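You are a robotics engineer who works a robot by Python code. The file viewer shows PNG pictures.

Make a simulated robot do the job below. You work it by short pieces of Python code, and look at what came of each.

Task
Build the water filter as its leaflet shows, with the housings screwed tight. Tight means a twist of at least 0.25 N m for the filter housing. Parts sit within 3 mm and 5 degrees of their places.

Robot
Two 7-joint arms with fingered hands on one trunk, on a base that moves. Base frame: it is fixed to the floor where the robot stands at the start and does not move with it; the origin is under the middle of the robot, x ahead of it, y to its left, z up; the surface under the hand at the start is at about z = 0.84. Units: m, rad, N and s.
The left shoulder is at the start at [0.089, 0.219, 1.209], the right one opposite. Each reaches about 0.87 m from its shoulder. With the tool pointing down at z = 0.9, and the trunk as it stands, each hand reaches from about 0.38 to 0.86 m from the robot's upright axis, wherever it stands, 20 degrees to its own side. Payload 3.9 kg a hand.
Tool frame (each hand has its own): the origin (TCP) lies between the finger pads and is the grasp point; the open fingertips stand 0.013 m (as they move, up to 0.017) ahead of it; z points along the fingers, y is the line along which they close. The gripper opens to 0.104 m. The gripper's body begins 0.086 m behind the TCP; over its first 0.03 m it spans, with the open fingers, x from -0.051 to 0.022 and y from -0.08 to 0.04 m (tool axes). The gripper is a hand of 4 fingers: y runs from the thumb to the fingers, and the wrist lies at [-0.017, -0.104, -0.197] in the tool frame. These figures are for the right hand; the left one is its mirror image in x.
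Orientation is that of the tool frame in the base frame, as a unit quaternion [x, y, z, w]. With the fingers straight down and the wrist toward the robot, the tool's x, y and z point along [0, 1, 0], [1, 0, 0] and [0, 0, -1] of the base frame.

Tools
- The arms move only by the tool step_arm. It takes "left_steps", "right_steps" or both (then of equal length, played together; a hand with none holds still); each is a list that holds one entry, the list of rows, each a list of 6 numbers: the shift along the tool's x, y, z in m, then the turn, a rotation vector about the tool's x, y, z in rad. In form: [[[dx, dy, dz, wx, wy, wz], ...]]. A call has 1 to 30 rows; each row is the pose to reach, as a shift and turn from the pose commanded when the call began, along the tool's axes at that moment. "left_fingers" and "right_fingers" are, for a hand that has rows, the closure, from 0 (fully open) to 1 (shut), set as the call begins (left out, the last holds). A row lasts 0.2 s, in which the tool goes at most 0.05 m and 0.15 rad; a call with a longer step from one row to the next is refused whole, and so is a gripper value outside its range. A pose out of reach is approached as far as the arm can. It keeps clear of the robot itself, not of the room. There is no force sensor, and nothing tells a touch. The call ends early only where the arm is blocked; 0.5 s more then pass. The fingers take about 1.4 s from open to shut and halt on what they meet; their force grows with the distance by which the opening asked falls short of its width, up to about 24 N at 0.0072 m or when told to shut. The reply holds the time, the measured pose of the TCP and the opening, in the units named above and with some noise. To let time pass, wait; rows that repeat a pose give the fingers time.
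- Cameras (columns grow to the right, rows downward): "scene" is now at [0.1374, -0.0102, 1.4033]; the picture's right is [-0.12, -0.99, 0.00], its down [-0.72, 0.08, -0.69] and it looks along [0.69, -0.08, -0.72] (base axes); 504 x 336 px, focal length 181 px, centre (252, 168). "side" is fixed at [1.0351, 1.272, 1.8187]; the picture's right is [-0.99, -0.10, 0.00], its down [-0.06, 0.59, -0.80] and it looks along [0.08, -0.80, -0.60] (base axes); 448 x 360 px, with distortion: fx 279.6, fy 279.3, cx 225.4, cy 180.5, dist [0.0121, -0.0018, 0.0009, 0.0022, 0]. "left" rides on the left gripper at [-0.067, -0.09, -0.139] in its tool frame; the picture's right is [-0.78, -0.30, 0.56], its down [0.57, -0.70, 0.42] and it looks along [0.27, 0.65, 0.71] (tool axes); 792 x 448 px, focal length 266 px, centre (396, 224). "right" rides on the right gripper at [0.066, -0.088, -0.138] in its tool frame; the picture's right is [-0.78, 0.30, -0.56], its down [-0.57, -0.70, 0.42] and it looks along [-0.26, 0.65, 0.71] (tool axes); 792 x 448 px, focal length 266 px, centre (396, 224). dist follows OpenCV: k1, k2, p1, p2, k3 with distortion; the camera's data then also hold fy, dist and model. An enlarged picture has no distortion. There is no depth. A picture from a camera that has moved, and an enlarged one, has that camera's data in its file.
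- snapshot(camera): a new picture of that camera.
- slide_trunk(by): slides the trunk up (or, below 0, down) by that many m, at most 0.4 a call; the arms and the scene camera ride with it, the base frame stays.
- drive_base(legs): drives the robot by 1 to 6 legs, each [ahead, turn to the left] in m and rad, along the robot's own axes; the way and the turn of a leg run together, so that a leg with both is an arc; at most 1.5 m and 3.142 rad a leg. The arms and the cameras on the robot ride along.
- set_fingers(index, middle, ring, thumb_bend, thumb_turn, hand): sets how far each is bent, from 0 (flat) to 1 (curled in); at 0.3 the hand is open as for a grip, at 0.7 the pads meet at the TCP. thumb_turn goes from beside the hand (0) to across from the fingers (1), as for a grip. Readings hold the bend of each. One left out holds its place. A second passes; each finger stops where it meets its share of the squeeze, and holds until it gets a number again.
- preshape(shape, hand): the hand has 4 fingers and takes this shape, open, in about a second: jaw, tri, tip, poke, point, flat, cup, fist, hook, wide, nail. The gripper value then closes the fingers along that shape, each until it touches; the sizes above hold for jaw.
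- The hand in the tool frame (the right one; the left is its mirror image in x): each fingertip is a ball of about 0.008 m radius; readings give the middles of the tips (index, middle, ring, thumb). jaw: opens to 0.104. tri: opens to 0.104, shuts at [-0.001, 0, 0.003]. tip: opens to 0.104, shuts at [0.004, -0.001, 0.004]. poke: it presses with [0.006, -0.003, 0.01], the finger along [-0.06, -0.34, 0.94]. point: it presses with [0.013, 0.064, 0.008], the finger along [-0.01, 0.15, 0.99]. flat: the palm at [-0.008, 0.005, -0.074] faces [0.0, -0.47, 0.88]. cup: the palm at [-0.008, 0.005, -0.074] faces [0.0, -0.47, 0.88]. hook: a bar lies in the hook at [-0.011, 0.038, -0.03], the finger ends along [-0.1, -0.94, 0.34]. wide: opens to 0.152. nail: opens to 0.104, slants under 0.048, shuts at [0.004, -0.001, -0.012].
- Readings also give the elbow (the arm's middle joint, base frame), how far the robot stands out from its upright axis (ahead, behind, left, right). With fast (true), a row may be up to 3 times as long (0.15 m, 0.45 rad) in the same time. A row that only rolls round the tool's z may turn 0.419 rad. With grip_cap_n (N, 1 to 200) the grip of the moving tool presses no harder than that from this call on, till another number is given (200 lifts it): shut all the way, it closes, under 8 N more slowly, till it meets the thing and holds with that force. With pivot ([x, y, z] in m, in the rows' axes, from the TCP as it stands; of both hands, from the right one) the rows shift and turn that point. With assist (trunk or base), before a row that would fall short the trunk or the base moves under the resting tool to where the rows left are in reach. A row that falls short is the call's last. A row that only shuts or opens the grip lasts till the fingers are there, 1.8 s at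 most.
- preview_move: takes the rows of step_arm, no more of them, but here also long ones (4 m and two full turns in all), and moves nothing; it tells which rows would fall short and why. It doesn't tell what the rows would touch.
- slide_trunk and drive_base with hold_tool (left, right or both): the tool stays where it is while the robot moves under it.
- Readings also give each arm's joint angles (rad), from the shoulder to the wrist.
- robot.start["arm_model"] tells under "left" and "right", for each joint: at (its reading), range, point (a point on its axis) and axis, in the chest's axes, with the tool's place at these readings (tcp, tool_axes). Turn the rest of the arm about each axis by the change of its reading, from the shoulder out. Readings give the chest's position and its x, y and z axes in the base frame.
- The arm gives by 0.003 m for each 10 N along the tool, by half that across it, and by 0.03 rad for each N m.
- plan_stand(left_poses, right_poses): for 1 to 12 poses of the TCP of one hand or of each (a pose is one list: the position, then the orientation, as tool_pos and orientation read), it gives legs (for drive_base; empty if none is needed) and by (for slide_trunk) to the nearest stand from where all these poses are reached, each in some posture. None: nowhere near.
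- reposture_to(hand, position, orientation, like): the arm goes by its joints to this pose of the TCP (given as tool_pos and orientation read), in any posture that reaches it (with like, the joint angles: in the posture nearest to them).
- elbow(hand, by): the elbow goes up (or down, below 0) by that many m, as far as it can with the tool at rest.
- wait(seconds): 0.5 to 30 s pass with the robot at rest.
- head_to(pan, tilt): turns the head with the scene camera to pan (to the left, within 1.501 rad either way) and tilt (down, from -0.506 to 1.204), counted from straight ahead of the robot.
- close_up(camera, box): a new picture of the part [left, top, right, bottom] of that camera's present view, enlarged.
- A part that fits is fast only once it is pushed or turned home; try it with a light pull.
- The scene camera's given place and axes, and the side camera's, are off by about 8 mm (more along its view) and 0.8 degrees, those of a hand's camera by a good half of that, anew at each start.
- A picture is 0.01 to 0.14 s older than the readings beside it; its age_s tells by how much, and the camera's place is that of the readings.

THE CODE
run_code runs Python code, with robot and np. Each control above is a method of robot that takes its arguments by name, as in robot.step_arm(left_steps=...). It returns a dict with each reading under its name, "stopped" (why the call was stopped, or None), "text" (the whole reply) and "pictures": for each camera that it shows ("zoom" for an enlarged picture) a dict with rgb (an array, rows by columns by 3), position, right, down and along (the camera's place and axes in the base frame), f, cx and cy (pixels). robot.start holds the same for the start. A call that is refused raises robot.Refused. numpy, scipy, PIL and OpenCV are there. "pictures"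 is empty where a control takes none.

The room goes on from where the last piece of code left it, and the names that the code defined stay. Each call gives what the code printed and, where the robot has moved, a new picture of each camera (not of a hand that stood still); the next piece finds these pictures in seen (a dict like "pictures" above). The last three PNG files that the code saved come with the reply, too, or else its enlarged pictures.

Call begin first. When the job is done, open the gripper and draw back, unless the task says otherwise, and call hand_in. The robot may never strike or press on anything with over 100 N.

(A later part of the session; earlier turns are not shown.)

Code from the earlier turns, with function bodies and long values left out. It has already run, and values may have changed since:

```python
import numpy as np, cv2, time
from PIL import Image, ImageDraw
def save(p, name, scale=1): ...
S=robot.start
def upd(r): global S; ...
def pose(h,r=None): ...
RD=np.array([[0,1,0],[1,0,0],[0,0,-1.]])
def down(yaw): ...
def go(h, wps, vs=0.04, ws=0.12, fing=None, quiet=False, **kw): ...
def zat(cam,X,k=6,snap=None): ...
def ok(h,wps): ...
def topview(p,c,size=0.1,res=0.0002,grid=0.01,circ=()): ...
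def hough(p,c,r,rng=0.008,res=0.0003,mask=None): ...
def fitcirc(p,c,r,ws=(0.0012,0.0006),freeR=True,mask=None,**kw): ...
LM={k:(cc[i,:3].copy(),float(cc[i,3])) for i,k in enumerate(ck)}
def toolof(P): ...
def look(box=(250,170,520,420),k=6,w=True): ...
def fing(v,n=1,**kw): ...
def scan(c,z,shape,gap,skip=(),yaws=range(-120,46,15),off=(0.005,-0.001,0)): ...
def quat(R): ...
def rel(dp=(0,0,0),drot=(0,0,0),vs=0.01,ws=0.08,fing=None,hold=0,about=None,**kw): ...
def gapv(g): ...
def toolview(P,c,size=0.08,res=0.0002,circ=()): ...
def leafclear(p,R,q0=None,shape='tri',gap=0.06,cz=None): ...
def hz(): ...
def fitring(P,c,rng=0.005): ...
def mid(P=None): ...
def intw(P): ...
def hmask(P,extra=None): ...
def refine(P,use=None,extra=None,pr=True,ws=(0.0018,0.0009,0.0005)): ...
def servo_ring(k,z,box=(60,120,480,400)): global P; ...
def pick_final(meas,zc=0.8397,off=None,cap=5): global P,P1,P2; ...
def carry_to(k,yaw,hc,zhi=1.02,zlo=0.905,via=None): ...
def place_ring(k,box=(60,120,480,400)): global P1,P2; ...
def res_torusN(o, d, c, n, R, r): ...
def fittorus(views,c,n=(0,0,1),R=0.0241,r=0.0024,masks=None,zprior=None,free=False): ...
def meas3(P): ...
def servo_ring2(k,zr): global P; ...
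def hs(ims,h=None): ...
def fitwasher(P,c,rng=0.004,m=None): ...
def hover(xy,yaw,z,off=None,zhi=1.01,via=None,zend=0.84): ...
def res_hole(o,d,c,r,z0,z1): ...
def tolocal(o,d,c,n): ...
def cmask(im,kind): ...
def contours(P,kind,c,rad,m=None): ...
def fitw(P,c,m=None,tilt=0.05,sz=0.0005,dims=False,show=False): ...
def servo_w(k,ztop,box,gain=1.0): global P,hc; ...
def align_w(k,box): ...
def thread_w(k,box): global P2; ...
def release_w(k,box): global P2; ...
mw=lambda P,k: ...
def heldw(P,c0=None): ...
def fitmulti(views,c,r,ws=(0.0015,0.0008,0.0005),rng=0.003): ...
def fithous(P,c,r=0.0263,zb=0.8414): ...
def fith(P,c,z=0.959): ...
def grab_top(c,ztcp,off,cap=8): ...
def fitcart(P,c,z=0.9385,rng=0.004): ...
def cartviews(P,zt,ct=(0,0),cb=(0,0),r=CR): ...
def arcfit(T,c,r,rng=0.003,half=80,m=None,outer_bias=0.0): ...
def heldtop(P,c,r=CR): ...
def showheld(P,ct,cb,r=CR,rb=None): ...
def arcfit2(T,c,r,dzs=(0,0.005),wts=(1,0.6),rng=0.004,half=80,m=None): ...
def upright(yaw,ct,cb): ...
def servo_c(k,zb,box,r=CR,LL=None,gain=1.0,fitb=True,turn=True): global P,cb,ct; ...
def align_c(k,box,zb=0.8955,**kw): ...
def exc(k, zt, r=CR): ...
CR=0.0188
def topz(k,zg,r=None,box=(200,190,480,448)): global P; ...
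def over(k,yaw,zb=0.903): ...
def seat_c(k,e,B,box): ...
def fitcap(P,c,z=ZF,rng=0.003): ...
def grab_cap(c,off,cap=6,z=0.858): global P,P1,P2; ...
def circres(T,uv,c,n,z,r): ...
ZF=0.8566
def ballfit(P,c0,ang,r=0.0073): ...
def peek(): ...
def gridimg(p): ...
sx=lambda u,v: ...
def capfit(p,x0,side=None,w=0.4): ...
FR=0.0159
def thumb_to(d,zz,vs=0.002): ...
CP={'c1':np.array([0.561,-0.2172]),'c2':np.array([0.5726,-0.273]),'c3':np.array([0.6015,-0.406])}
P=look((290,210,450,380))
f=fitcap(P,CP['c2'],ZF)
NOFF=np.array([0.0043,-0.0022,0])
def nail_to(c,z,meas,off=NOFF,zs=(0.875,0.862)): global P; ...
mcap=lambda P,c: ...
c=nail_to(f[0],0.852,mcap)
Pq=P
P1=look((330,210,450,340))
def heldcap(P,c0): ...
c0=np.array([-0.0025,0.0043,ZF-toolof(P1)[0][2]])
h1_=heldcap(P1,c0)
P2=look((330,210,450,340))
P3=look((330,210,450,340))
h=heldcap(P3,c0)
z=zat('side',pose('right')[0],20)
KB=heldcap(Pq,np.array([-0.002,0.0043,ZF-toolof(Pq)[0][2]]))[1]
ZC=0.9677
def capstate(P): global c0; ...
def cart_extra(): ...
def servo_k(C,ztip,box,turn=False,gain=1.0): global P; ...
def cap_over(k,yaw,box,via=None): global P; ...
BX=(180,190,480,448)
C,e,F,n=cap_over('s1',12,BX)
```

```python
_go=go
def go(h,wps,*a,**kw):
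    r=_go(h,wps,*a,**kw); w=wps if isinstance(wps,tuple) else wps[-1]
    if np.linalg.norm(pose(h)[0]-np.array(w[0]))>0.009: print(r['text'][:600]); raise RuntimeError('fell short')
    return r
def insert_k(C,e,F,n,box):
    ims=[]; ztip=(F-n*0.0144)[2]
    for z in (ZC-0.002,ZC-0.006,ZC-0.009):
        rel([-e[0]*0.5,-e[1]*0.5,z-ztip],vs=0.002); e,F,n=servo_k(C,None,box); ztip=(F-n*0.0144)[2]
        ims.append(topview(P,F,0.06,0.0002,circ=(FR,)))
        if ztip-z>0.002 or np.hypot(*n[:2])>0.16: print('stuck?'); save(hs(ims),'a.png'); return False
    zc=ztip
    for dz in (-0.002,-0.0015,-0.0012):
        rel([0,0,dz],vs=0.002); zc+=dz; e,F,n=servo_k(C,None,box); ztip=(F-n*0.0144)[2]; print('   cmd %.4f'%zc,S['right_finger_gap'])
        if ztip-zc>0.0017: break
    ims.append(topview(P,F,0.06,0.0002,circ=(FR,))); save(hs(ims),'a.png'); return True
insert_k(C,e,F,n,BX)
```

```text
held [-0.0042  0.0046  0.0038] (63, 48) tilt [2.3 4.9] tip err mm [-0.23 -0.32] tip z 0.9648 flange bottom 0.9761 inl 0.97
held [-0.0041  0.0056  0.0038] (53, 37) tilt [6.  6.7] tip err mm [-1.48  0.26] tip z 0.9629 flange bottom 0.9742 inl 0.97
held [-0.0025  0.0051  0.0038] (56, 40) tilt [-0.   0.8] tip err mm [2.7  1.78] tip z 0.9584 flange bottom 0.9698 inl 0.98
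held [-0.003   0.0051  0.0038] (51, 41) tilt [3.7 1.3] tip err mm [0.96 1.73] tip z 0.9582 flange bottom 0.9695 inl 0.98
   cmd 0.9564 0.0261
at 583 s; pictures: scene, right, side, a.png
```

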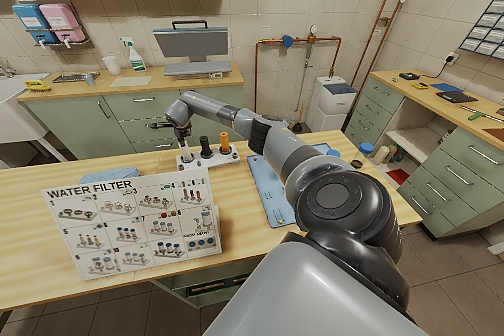

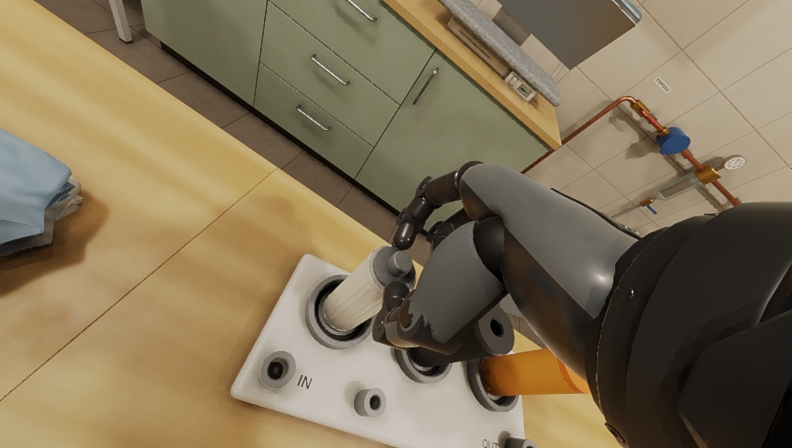

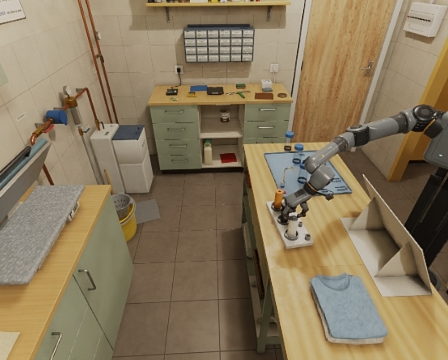

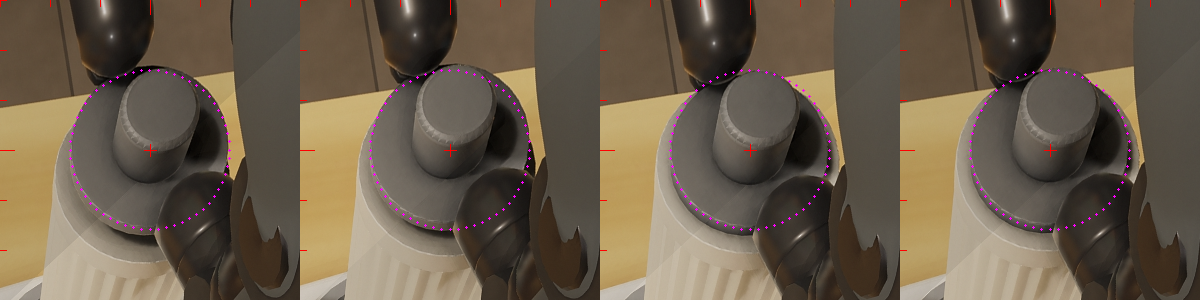

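```python
import inspect
print(pose('right') if True else None)
```

```text
(array([0.8387, 0.364 , 0.9679]), array([[-0.2069,  0.9784, -0.001 ],
       [ 0.9743,  0.2062,  0.0908],
       [ 0.089 ,  0.0178, -0.9959]]))
at 583 s; pictures: none, as the robot has not moved
```

```python
rel([0,0,0.0018]); fing(gapv(0.040),3); print(S['right_finger_gap'])
rel([0,0,0.02],vs=0.005)
P=refine(look(BX,5),extra=cart_extra())
Cc=fitcart(P,LM['s1'][0],z=ZC,rng=0.002); print(Cc)
print(list(LM.keys()))
save(Image.fromarray(P['rgb']) if False else P['rgb'],'a.png')
```

```text
0.0413
refine [-0.6  0.3  0.6] [-0.05  0.   -0.06] [('s1', 65), ('s2', 27), ('s3', 13), ('in', 48), ('gp', 48)] inl 0.97
(array([0.8324, 0.3664, 0.9677]), np.float64(18.73), 39)
['s1', 's2', 's3', 'out', 'gp', 'in', 'g1', 'g2', 'g3']
at 587 s; pictures: scene, right, side, a.png
```

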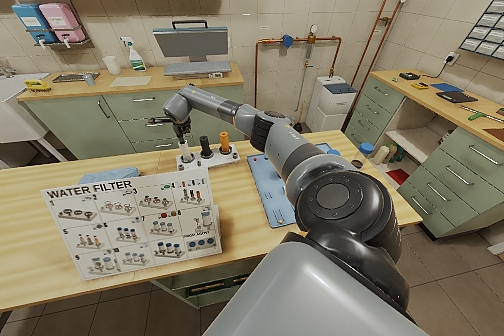

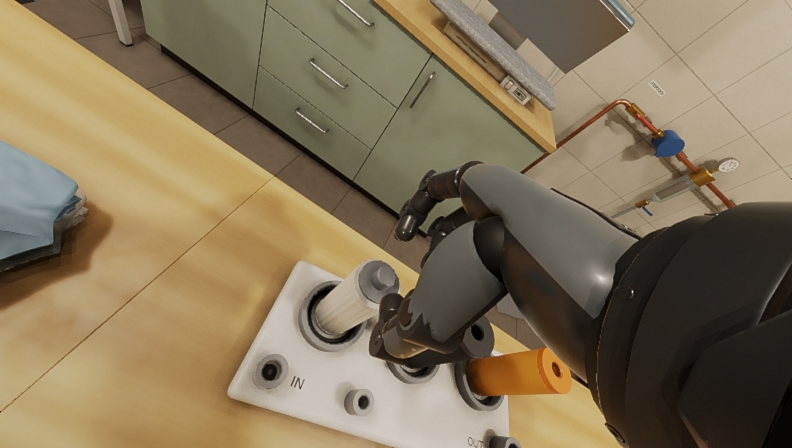

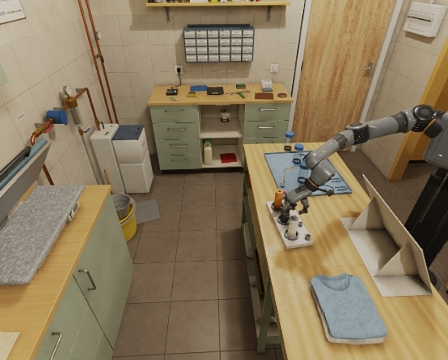

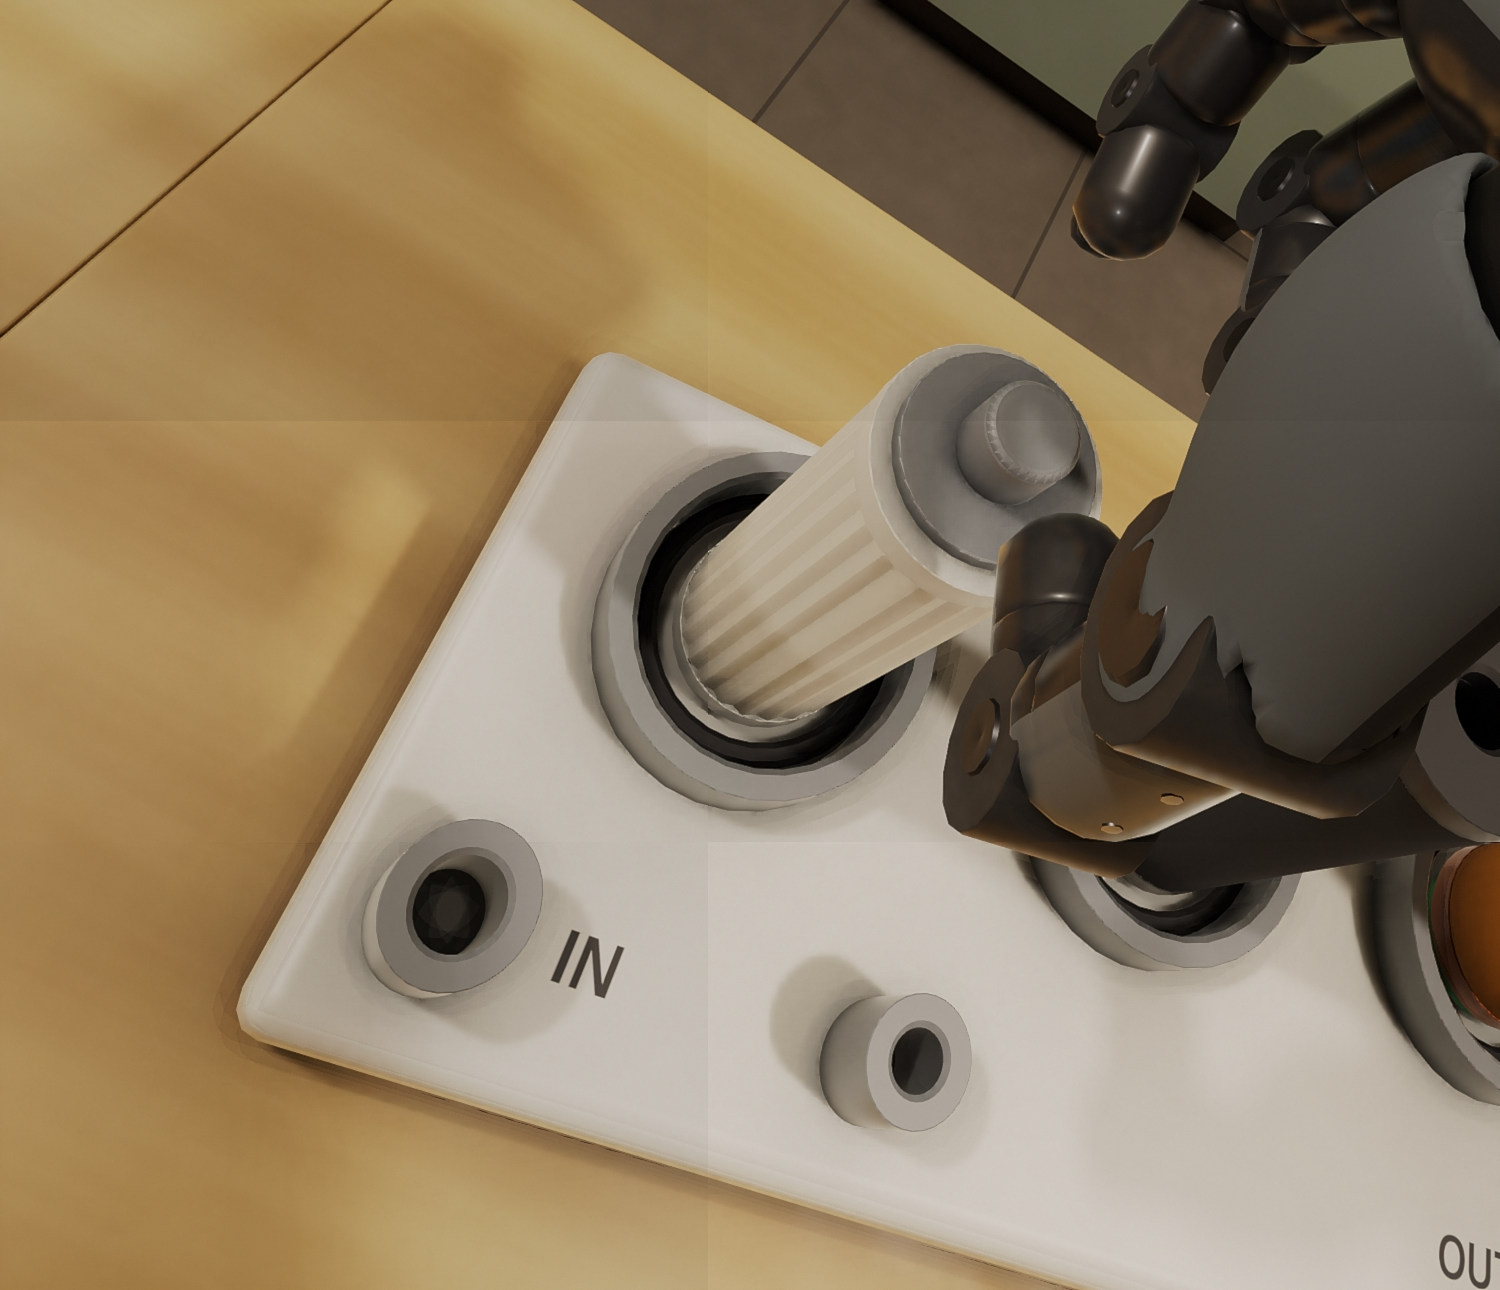

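```python
def capheight(P,C,z0=0.9707):
    m=hmask(P); out=[]
    for z in (z0-0.002,z0-0.001,z0,z0+0.001,z0+0.002,z0+0.003):
        c1=hough(P,[C[0],C[1],z],FR,0.003)[0]; f=fitcirc(P,c1,FR,mask=m,ws=(0.0007,0.0004),freeR=False,n=120)
        print('%.4f'%z,((f[0]-C)[:2]*1000).round(2),len(f[2]))
capheight(P,Cc[0])
save(hs([topview(P,[*Cc[0][:2],0.9707],0.06,0.00012,circ=(FR,)),topview(P,Cc[0],0.06,0.00012,circ=(CR,))]),'a.png')
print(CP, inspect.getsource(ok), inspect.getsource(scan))
```

```text
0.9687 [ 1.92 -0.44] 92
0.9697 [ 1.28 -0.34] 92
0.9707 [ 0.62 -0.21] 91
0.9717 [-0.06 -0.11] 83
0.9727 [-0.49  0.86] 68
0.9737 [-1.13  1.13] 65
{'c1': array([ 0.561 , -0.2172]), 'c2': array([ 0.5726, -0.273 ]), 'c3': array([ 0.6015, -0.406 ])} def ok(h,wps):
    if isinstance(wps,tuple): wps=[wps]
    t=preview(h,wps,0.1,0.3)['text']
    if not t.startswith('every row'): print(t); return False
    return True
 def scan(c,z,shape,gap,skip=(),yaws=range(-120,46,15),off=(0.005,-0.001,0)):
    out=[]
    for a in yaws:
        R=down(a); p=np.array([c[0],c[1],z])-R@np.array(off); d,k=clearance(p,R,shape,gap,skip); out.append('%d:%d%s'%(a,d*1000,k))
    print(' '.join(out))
at 587 s; pictures: a.png
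```

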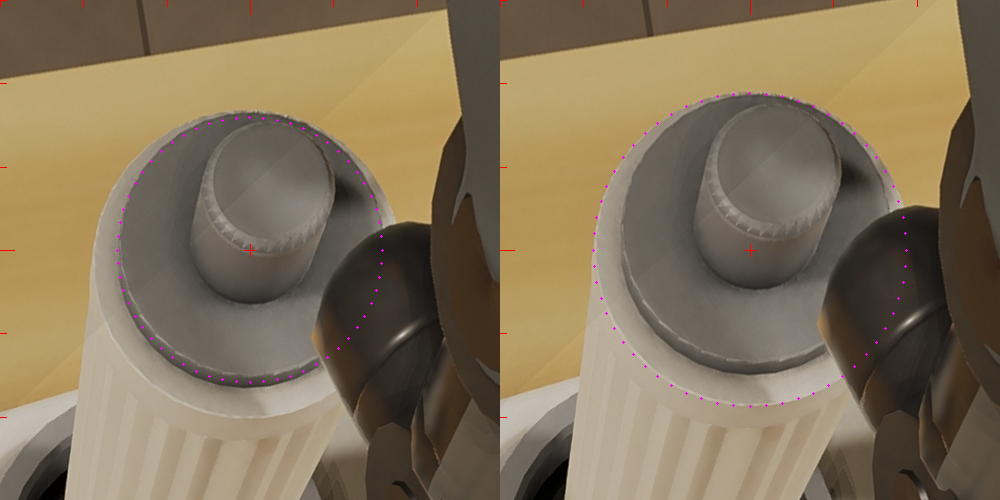

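```python
rel([0,0,1.035-pose('right')[0][2]],vs=0.02)
fing(gapv(0.035),1)
via=[((0.78,0.12,1.035),down(-15)),((0.66,-0.12,1.02),down(-40))]
hover(CP['c1'],-47,0.885,off=NOFF,zhi=0.95,via=via,zend=0.852)
P=look((290,210,450,380)); f=fitcap(P,CP['c1'],ZF); print(f)
save(hs([topview(P,f[0],0.08,0.00016,circ=(FR,))]),'a.png')
```

```text
right at [ 0.5607 -0.2201  0.9548] err mm [1.3 1.6 4.8] deg [0.02 0.26 0.18] gap 0.0353 t 593.3
right at [ 0.5604 -0.224   0.8829] err mm [ 1.  -2.3 -2.1] deg [-0.38 -0.27  0.18] gap 0.0353 t 594.7
elbow [ 0.438 -0.23   1.413] leaf 0.353 q [0.271, 2.201, -1.415, 2.255, -2.529, 0.826, -0.515]
(array([ 0.5611, -0.2175,  0.8566]), 92)
at 595 s; pictures: scene, right, side, a.png
```

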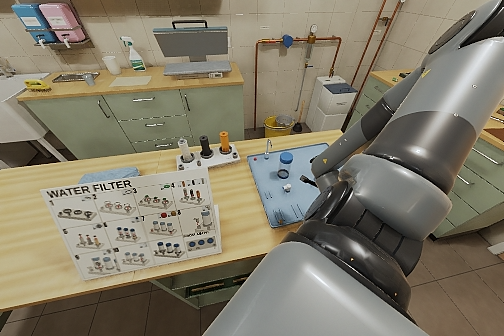

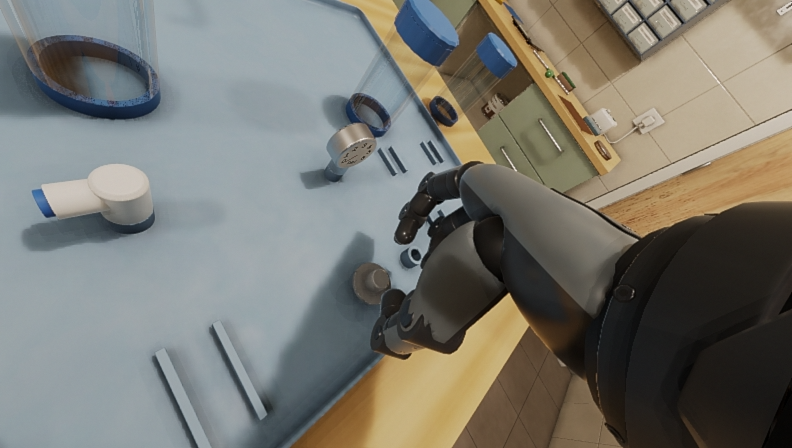

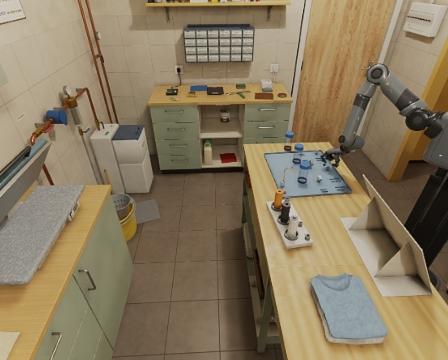

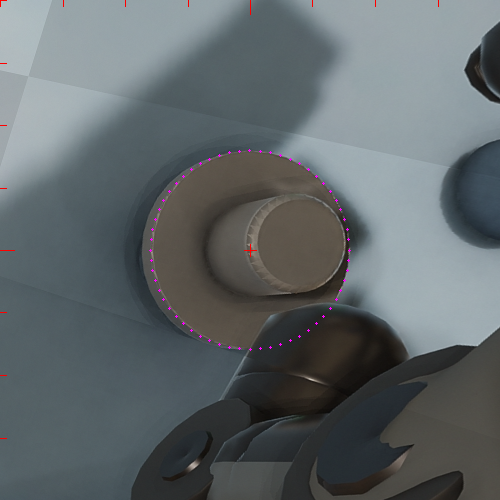

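```python
c=nail_to(f[0],0.852,mcap); Pq=P
r=fing(1.0,3,grip_cap_n=4); print(S['right_finger_gap'])
P=look((290,210,450,380)); im1=P['rgb']
rel([0,0,0.006],vs=0.002); rel([0,0,0.012],vs=0.003)
P=look((290,210,450,380)); c0=np.array([-0.0025,0.0043,0.0038]); print(capstate(P),c0,S['right_finger_gap'])
save(hs([im1,P['rgb']]),'a.png')
```

```text
d [ 0.0888 -0.1873 -9.5303]
d [-0.3938 -0.457  -0.7413]
d [ 0.4976 -0.0896  0.8977]
d [ 0.6717 -1.2568 -1.353 ]
0.0259
(array([ 0.5595, -0.2156,  0.8748]), array([-0.0437,  0.0973,  0.9943]), (54, 41)) [-0.0033  0.0045  0.0038] 0.0254
at 606 s; pictures: scene, right, side, a.png
```

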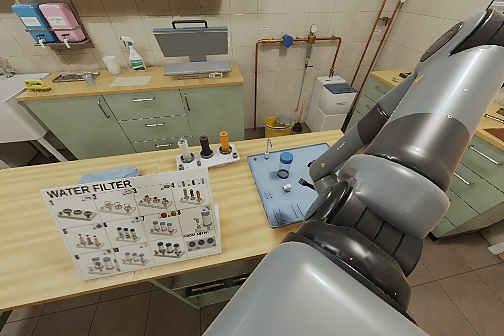

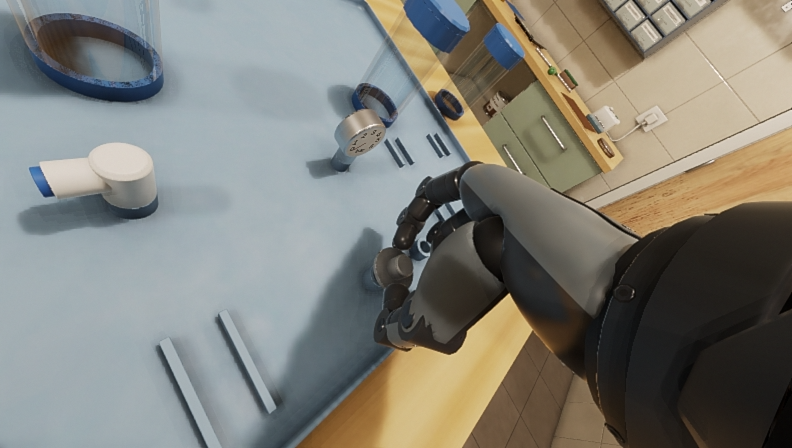

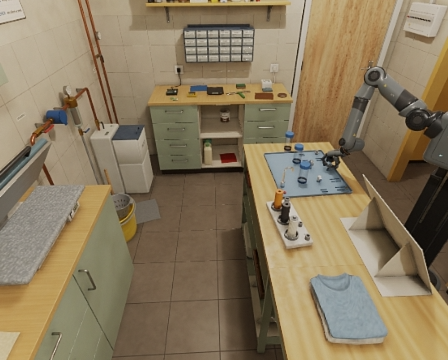

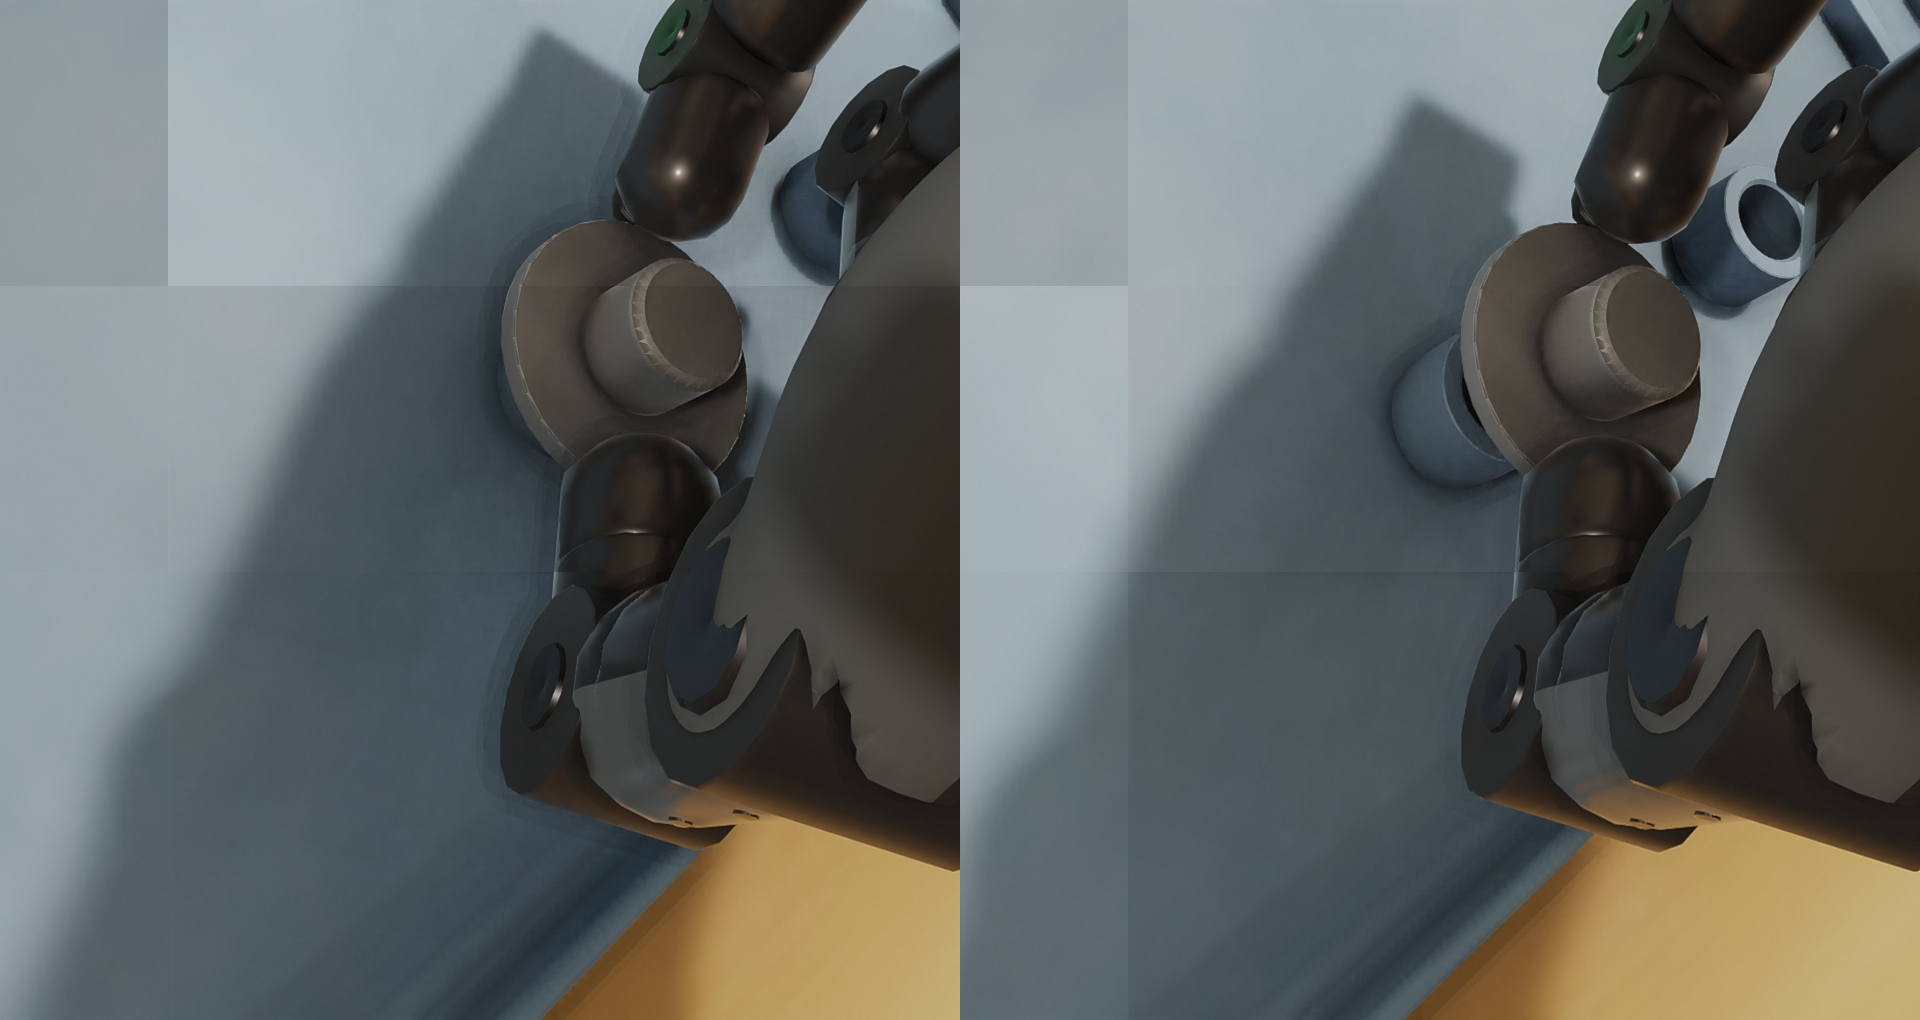

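```python
rel([0,0,0.945-pose('right')[0][2]],vs=0.015)
w=[((0.60,-0.18,0.985),down(-45)),((0.67,-0.11,1.03),down(-40))]
assert ok('right',w); go('right',w,vs=0.025,quiet=True)
P=look((290,210,450,380)); print(capstate(P),c0,S['right_finger_gap'])
C,e,F,n=cap_over('s2',2,BX)
```

```text
(array([ 0.6713, -0.1045,  1.0334]), array([-0.0196,  0.1153,  0.9931]), (60, 43)) [-0.0035  0.004   0.0038] 0.0254
elbow [ 0.562 -0.033  1.226] leaf 0.190 q [0.993, 1.042, -0.763, 1.012, -2.34, 1.22, -2.203]
elbow [ 0.561 -0.03   1.226] leaf 0.190 q [0.998, 1.035, -0.763, 0.998, -2.339, 1.213, -2.217]
refine [-0.5  0.2 -0.1] [-0.1   0.03 -0.02] [('s1', 48), ('s2', 65), ('s3', 38), ('gp', 48), ('out', 48)] inl 0.94
cartridge top (array([0.8591, 0.2752, 0.9677]), np.float64(18.84), 56) [-0.0002 -0.0001  0.0897]
held [-0.0045  0.0052  0.0038] (47, 45) tilt [-4.  -1.4] tip err mm [2.   0.99] tip z 0.9774 flange bottom 0.9887 inl 0.95
held [-0.0039  0.0045  0.0038] (60, 41) tilt [-4.7  3.9] tip err mm [ 1.46 -1.85] tip z 0.9709 flange bottom 0.9822 inl 0.96
held [-0.0039  0.0045  0.0038] (62, 46) tilt [-7.6  2.6] tip err mm [ 1.32 -0.28] tip z 0.9708 flange bottom 0.9820 inl 0.95
held [-0.0054  0.0054  0.0038] (54, 43) tilt [ 1.2 -2.5] tip err mm [-3.01  2.  ] tip z 0.9713 flange bottom 0.9826 inl 0.96
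held [-0.004   0.0045  0.0038] (58, 42) tilt [-4.5  4. ] tip err mm [ 1.51 -1.83] tip z 0.9711 flange bottom 0.9824 inl 0.96
held [-0.0046  0.0052  0.0038] (50, 42) tilt [-0.6 -0.1] tip err mm [-0.98  1.21] tip z 0.9708 flange bottom 0.9822 inl 0.96
at 622 s; pictures: scene, right, side, a.png
```

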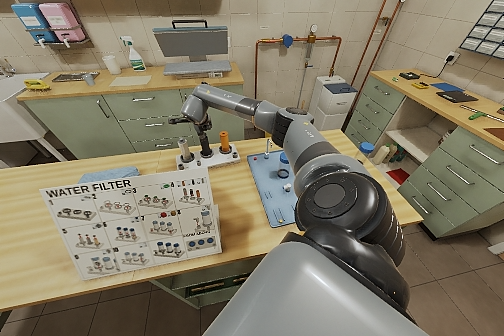

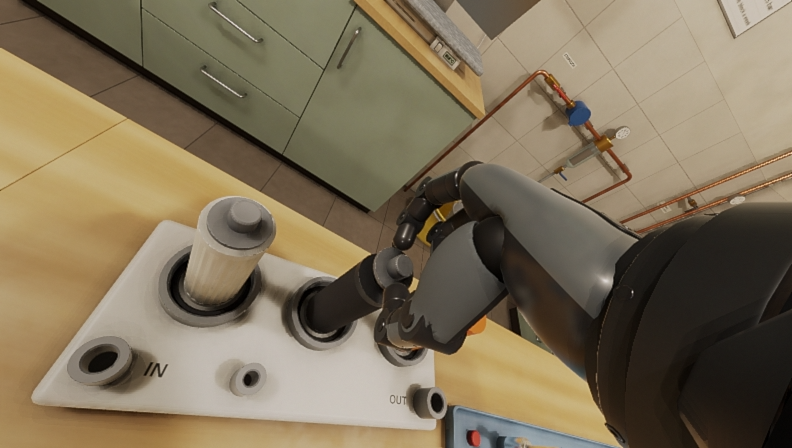

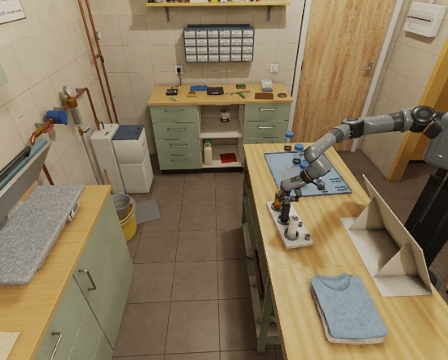

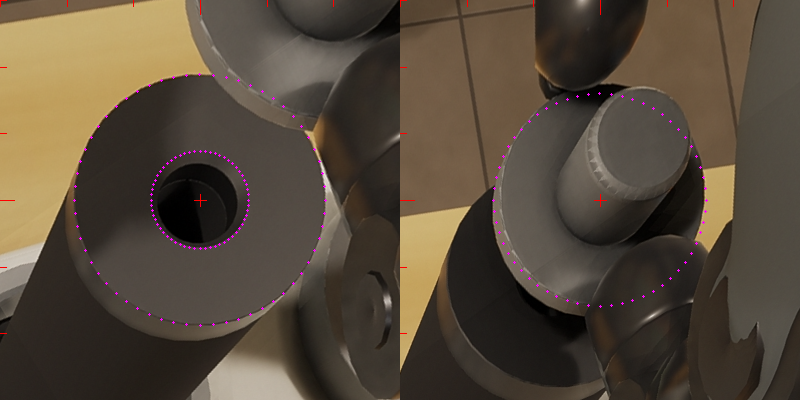

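```python
print(KB)
T=intw(P)
for cc in ([-0.0033,0.0045,0.0038],[-0.0046,0.0052,0.0038]):
    cc=np.array(cc)
    k1=hough(T,cc+[0,0,0.0095],0.0068,0.002,res=0.00015)[0]; g=fitcirc(T,k1,0.0068,ws=(0.0005,0.0003),freeR=False,n=48); print(cc,g[0])
save(hs([topview(T,[-0.0033,0.0045,0.0038],0.05,0.00007,circ=(FR,)),topview(T,g[0],0.05,0.00007,circ=(0.0068,))]),'a.png')
```

```text
[ 0.0916 -0.0877]
[-0.0033  0.0045  0.0038] [-0.003   0.0042  0.0133]
[-0.0046  0.0052  0.0038] [-0.003   0.0042  0.0133]
at 622 s; pictures: a.png
```

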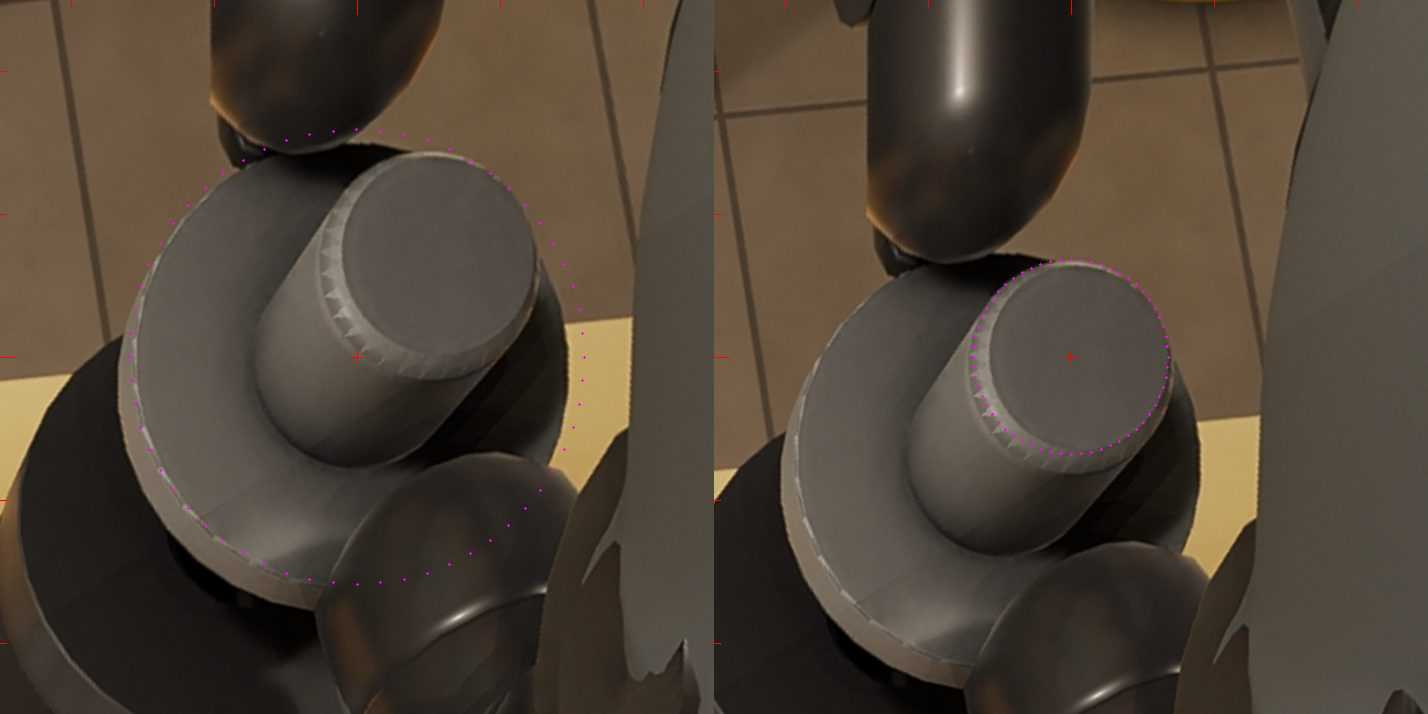

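```python
from scipy.ndimage import map_coordinates
from scipy.optimize import minimize, differential_evolution
def gradim(P,sig=1.2):
    im=cv2.GaussianBlur(np.sqrt(P['rgb'].astype(np.float32)*255),(0,0),sig)
    return cv2.Sobel(im,cv2.CV_32F,1,0)/8,cv2.Sobel(im,cv2.CV_32F,0,1)/8
def basis(n):
    a=np.cross([0,1,0],n); a/=np.linalg.norm(a); return a,np.cross(n,a)
def mpts(P,c,n,model):
    """model: list of (r,z,a0,a1) arcs; angle 0 faces the camera. gives points and tangents"""
    v=np.array(P['position'])-c; a=v-n*(v@n); a/=np.linalg.norm(a); b=np.cross(n,a); X=[];Tn=[]
    for r,z,a0,a1 in model:
        th=np.radians(np.linspace(a0,a1,max(6,int(abs(a1-a0)/4))))[:,None]
        X.append(c+n*z+r*(np.cos(th)*a+np.sin(th)*b)); Tn.append(-np.sin(th)*a+np.cos(th)*b)
    return np.vstack(X),np.vstack(Tn)
def pj(P,X):
    d=X-np.array(P['position']); z=d@np.array(P['along'])
    return np.stack([P['cx']+P['f']*(d@np.array(P['right']))/z,P['cy']+P['f']*(d@np.array(P['down']))/z],1)
def mscore(P,G,c,n,model,keep=None,cap=3.0):
    X,Tn=mpts(P,c,n,model); u=pj(P,X); t=pj(P,X+Tn*1e-4)-u; t/=np.linalg.norm(t,axis=1)[:,None]
    mx=(u[:,0:1]-0.5).astype(np.float32); my=(u[:,1:2]-0.5).astype(np.float32)
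    gx=cv2.remap(G[0],mx,my,cv2.INTER_LINEAR)[:,0]; gy=cv2.remap(G[1],mx,my,cv2.INTER_LINEAR)[:,0]
    g=np.linalg.norm(gx*t[:,1:2]-gy*t[:,0:1],axis=1); g=np.tanh(g/cap)
    return (g if keep is None else g[keep]).mean()
def mdraw(P,c,n,model,k=2,pad=40,im=None):
    X,_=mpts(P,c,n,model); u=pj(P,X); lo=np.maximum(u.min(0)-pad,0).astype(int); hi=(u.max(0)+pad).astype(int)
    im=cv2.resize(np.ascontiguousarray(P['rgb'][lo[1]:hi[1],lo[0]:hi[0]]),None,fx=k,fy=k,interpolation=cv2.INTER_CUBIC)
    for p in (u-lo)*k: cv2.circle(im,(int(p[0]),int(p[1])),1,(255,0,255),-1)
    return im
fq=fitcap(Pq,CP['c1'],ZF)[0]; Gq=gradim(Pq)
def capm(x): 
    R,th,rk,hk,rt=x
    return [(R,0,-150,150),(R,-th,-75,75),(rk,0,-70,70),(rt,hk,-180,176)]
sc=lambda x: -mscore(Pq,Gq,fq+[x[0]/1000,x[1]/1000,0],np.array([0,0,1.]),capm(x[2:]/1000))
r=differential_evolution(sc,[(-.7,.7),(-.7,.7),(15.2,16.5),(2,4.5),(6.5,7.6),(8,12),(5.6,6.6)],seed=1,maxiter=60,popsize=12,tol=1e-4); print(r.x,r.fun)
save(mdraw(Pq,fq+[r.x[0]/1000,r.x[1]/1000,0],np.array([0,0,1.]),capm(r.x[2:]/1000),3),'a.png')
```

```text
[ 0.1644  0.3764 15.8739  2.4992  6.7195 11.1424  6.3932] -0.9186418114910869
at 622 s; pictures: a.png
```

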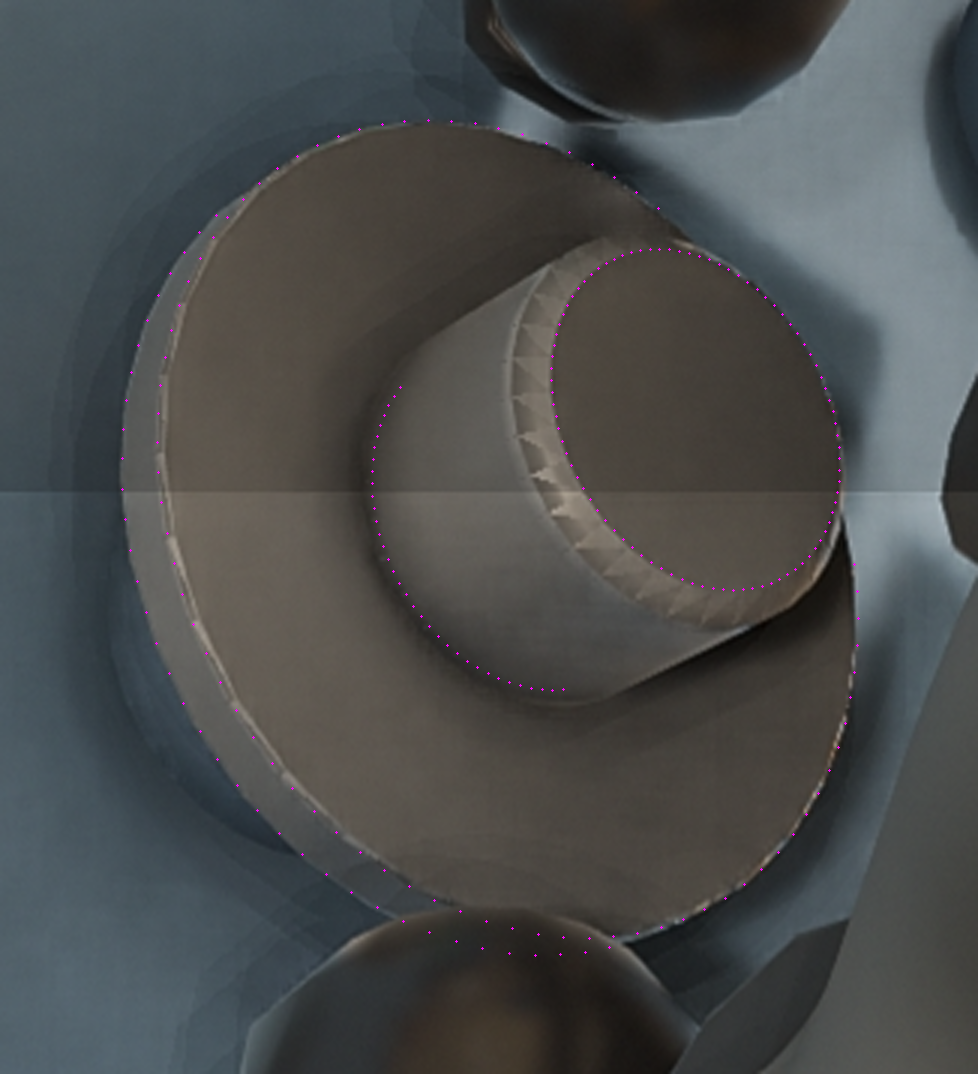

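```python
CAPM=[(0.01587,0,-150,150),(0.01587,-0.0025,-75,75),(0.0064,0.01114,-180,176),(0.0074,0.0101,-70,70)]
def mfit(P,c,n,model,rng=(2,2,3,10),seed=1,it=50,pri=0.0):
    G=gradim(P); m=hmask(P); X,_=mpts(P,c,n,model); u=pj(P,X).astype(int); H,W=m.shape
    keep=m[np.clip(u[:,1],0,H-1),np.clip(u[:,0],0,W-1)]>0; a,b=basis(n)
    def mk(x):
        nn=n+np.radians(x[3])*a+np.radians(x[4])*b; return c+x[:3]/1000,nn/np.linalg.norm(nn)
    r=differential_evolution(lambda x:-mscore(P,G,*mk(x),model,keep)+pri*x[2]**2,[(-rng[0],rng[0]),(-rng[1],rng[1]),(-rng[2],rng[2]),(-rng[3],rng[3]),(-rng[3],rng[3])],seed=seed,maxiter=it,popsize=12,tol=1e-4)
    return (*mk(r.x),-r.fun)
import time
T=intw(P); t,R=toolof(P)
for seed in (1,2,3):
    t0=time.time(); cc,nn,s=mfit(T,np.array([-0.0035,0.0045,0.0038]),np.array([0,0,1.]),CAPM,seed=seed); print(cc,np.degrees(nn[:2]),s,time.time()-t0)
    F=t+R@RD@cc; n=R@RD@nn; print('   world tilt',np.degrees(n[:2]),'tip err',(F-n*0.0144-C)*1000)
save(mdraw(T,cc,nn,CAPM,3),'a.png')
```

```text
[-0.0023  0.0035  0.0012] [-0.0487 -2.8172] 0.9200060395068288 3.0399250984191895
   world tilt [-4.4851 -1.9687] tip err [ 2.4787 -0.0429  0.7561]
[-0.0024  0.0035  0.0013] [-0.0363 -2.8061] 0.9201073399083649 2.9660837650299072
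   world tilt [-4.4732 -1.9572] tip err [2.3611 0.0103 0.8757]
[-0.0024  0.0036  0.0013] [ 0.0803 -2.9921] 0.9179730228869403 3.1852121353149414
   world tilt [-4.3496 -2.1388] tip err [2.3191 0.1014 0.8606]
at 622 s; pictures: a.png
```

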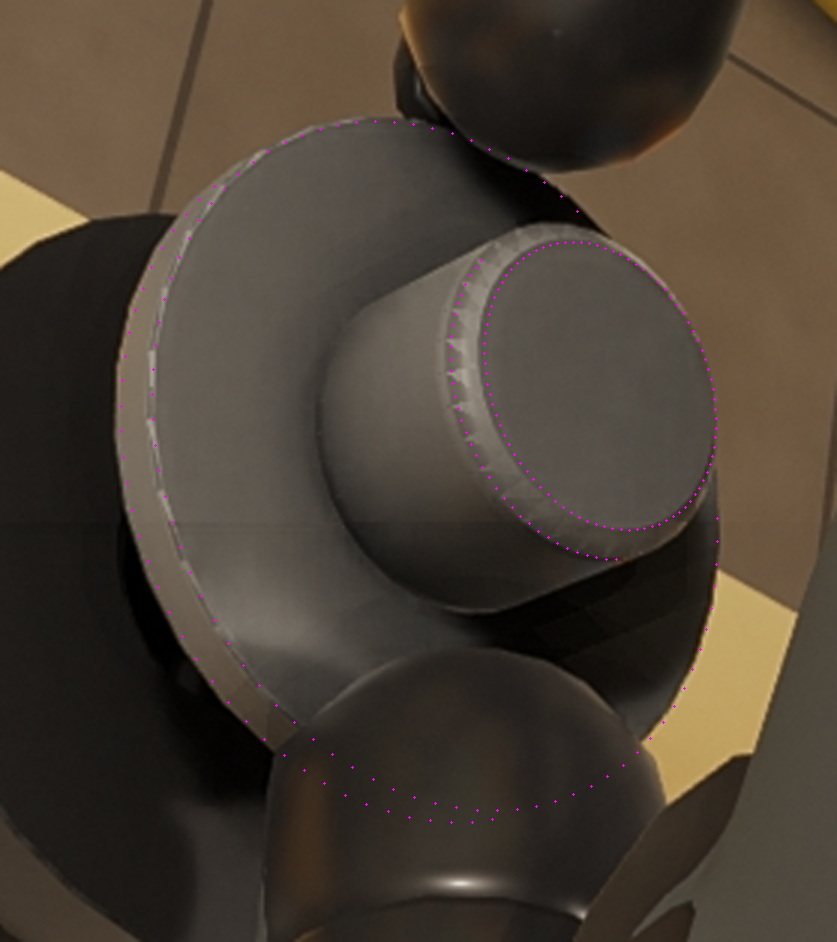

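```python
def capfix(P,z=0.0028):
    global HC,HN
    HC,HN,s=mfit(intw(P),np.array([-0.003,0.004,z]),np.array([0,0,1.]),CAPM,rng=(2.5,2.5,0.01,12),it=35); print('held',HC,np.degrees(HN[:2]).round(1),'score %.2f'%s)
def capstate(P):
    global c0
    capfix(P); c0=HC.copy(); t,R=toolof(P)
    return t+R@RD@HC,R@RD@HN,()
F,n,_=capstate(P); tip=F-n*0.0144; print(np.degrees(n[:2]),(tip-C)*1000)
rel([*(C-tip)[:2],ZC+0.003-tip[2]],drot=np.degrees(np.cross(n,[0,0,1])),about=tip,vs=0.005)
for i in range(4):
    e,F,n=servo_k(C,None,BX)
    if np.linalg.norm(e[:2])<0.0007: break
    rel([-e[0]*0.7,-e[1]*0.7,0])
z1=zat('side',C+[0,0,0.012],6); z2=zat('scene',C+[0,0,0.012],6)
save(hs([z1['rgb'],z2['rgb']]),'a.png')
```

```text
held [-0.0035  0.0042  0.0028] [ 0.1 -1.8] score 0.89
[-4.4094 -0.9205] [1.1159 0.364  2.2354]
held [-0.0033  0.0042  0.0028] [-0.4 -1.7] score 0.90
held [-0.0033  0.0042  0.0028] () tilt [-0.7 -0. ] tip err mm [0.23 0.25] tip z 0.9705 flange bottom 0.9819 inl 0.95
at 623 s; pictures: scene, right, side, a.png
```

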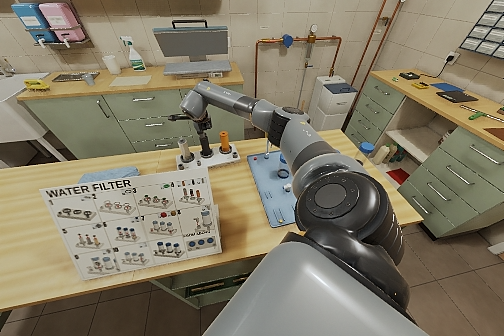

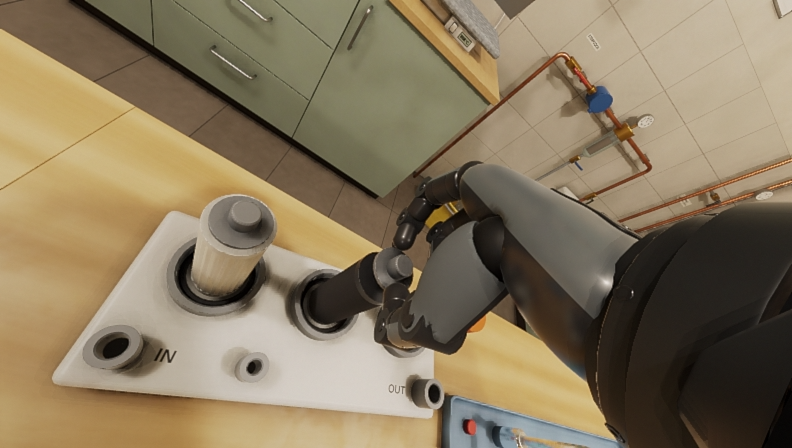

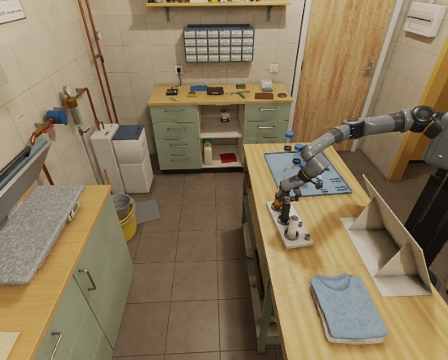

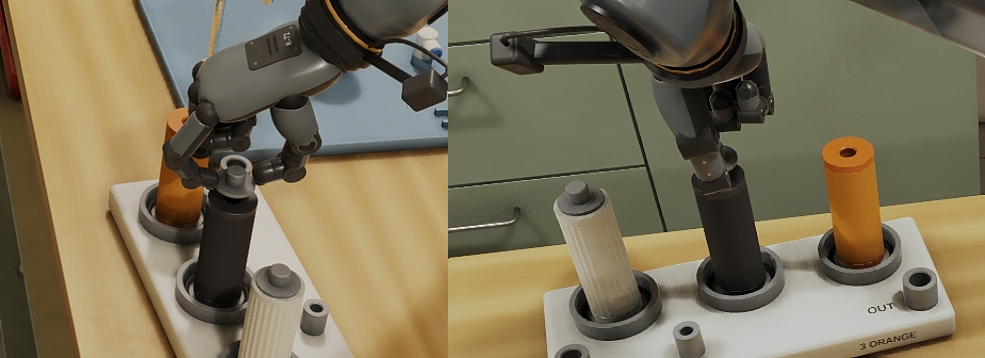

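```python
print(insert_k(C,e,F,n,BX)); print(pose('right')[0])
```

```text
held [-0.0035  0.0043  0.0028] [ 0.3 -2.5] score 0.90
held [-0.0035  0.0043  0.0028] () tilt [ 0.2 -0.7] tip err mm [-0.18 -0.01] tip z 0.9660 flange bottom 0.9774 inl 0.95
held [-0.0036  0.0043  0.0028] [ 0.5 -2.6] score 0.92
held [-0.0036  0.0043  0.0028] () tilt [ 0.4 -0.9] tip err mm [-0.07 -0.21] tip z 0.9612 flange bottom 0.9726 inl 0.96
held [-0.0036  0.0043  0.0028] [ 0.2 -2.6] score 0.94
held [-0.0036  0.0043  0.0028] () tilt [ 0.1 -0.8] tip err mm [ 0.08 -0.09] tip z 0.9590 flange bottom 0.9704 inl 0.97
held [-0.0032  0.0042  0.0028] [ 0.4 -2.2] score 0.95
held [-0.0032  0.0042  0.0028] () tilt [ 0.3 -0.5] tip err mm [0.34 0.03] tip z 0.9578 flange bottom 0.9692 inl 0.96
   cmd 0.9570 0.0253
held [-0.0031  0.0034  0.0028] [0.  0.2] score 0.95
held [-0.0031  0.0034  0.0028] () tilt [-0.3  1.9] tip err mm [ 0.5  -1.42] tip z 0.9565 flange bottom 0.9679 inl 0.96
   cmd 0.9555 0.0257
held [-0.003   0.0038  0.0028] [ 0.2 -2.7] score 0.95
held [-0.003   0.0038  0.0028] () tilt [ 0.1 -1. ] tip err mm [ 0.4  -0.23] tip z 0.9564 flange bottom 0.9678 inl 0.96
   cmd 0.9543 0.0256
True
[0.8635 0.2702 0.9674]
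at 630 s; pictures: scene, right, side, a.png
```

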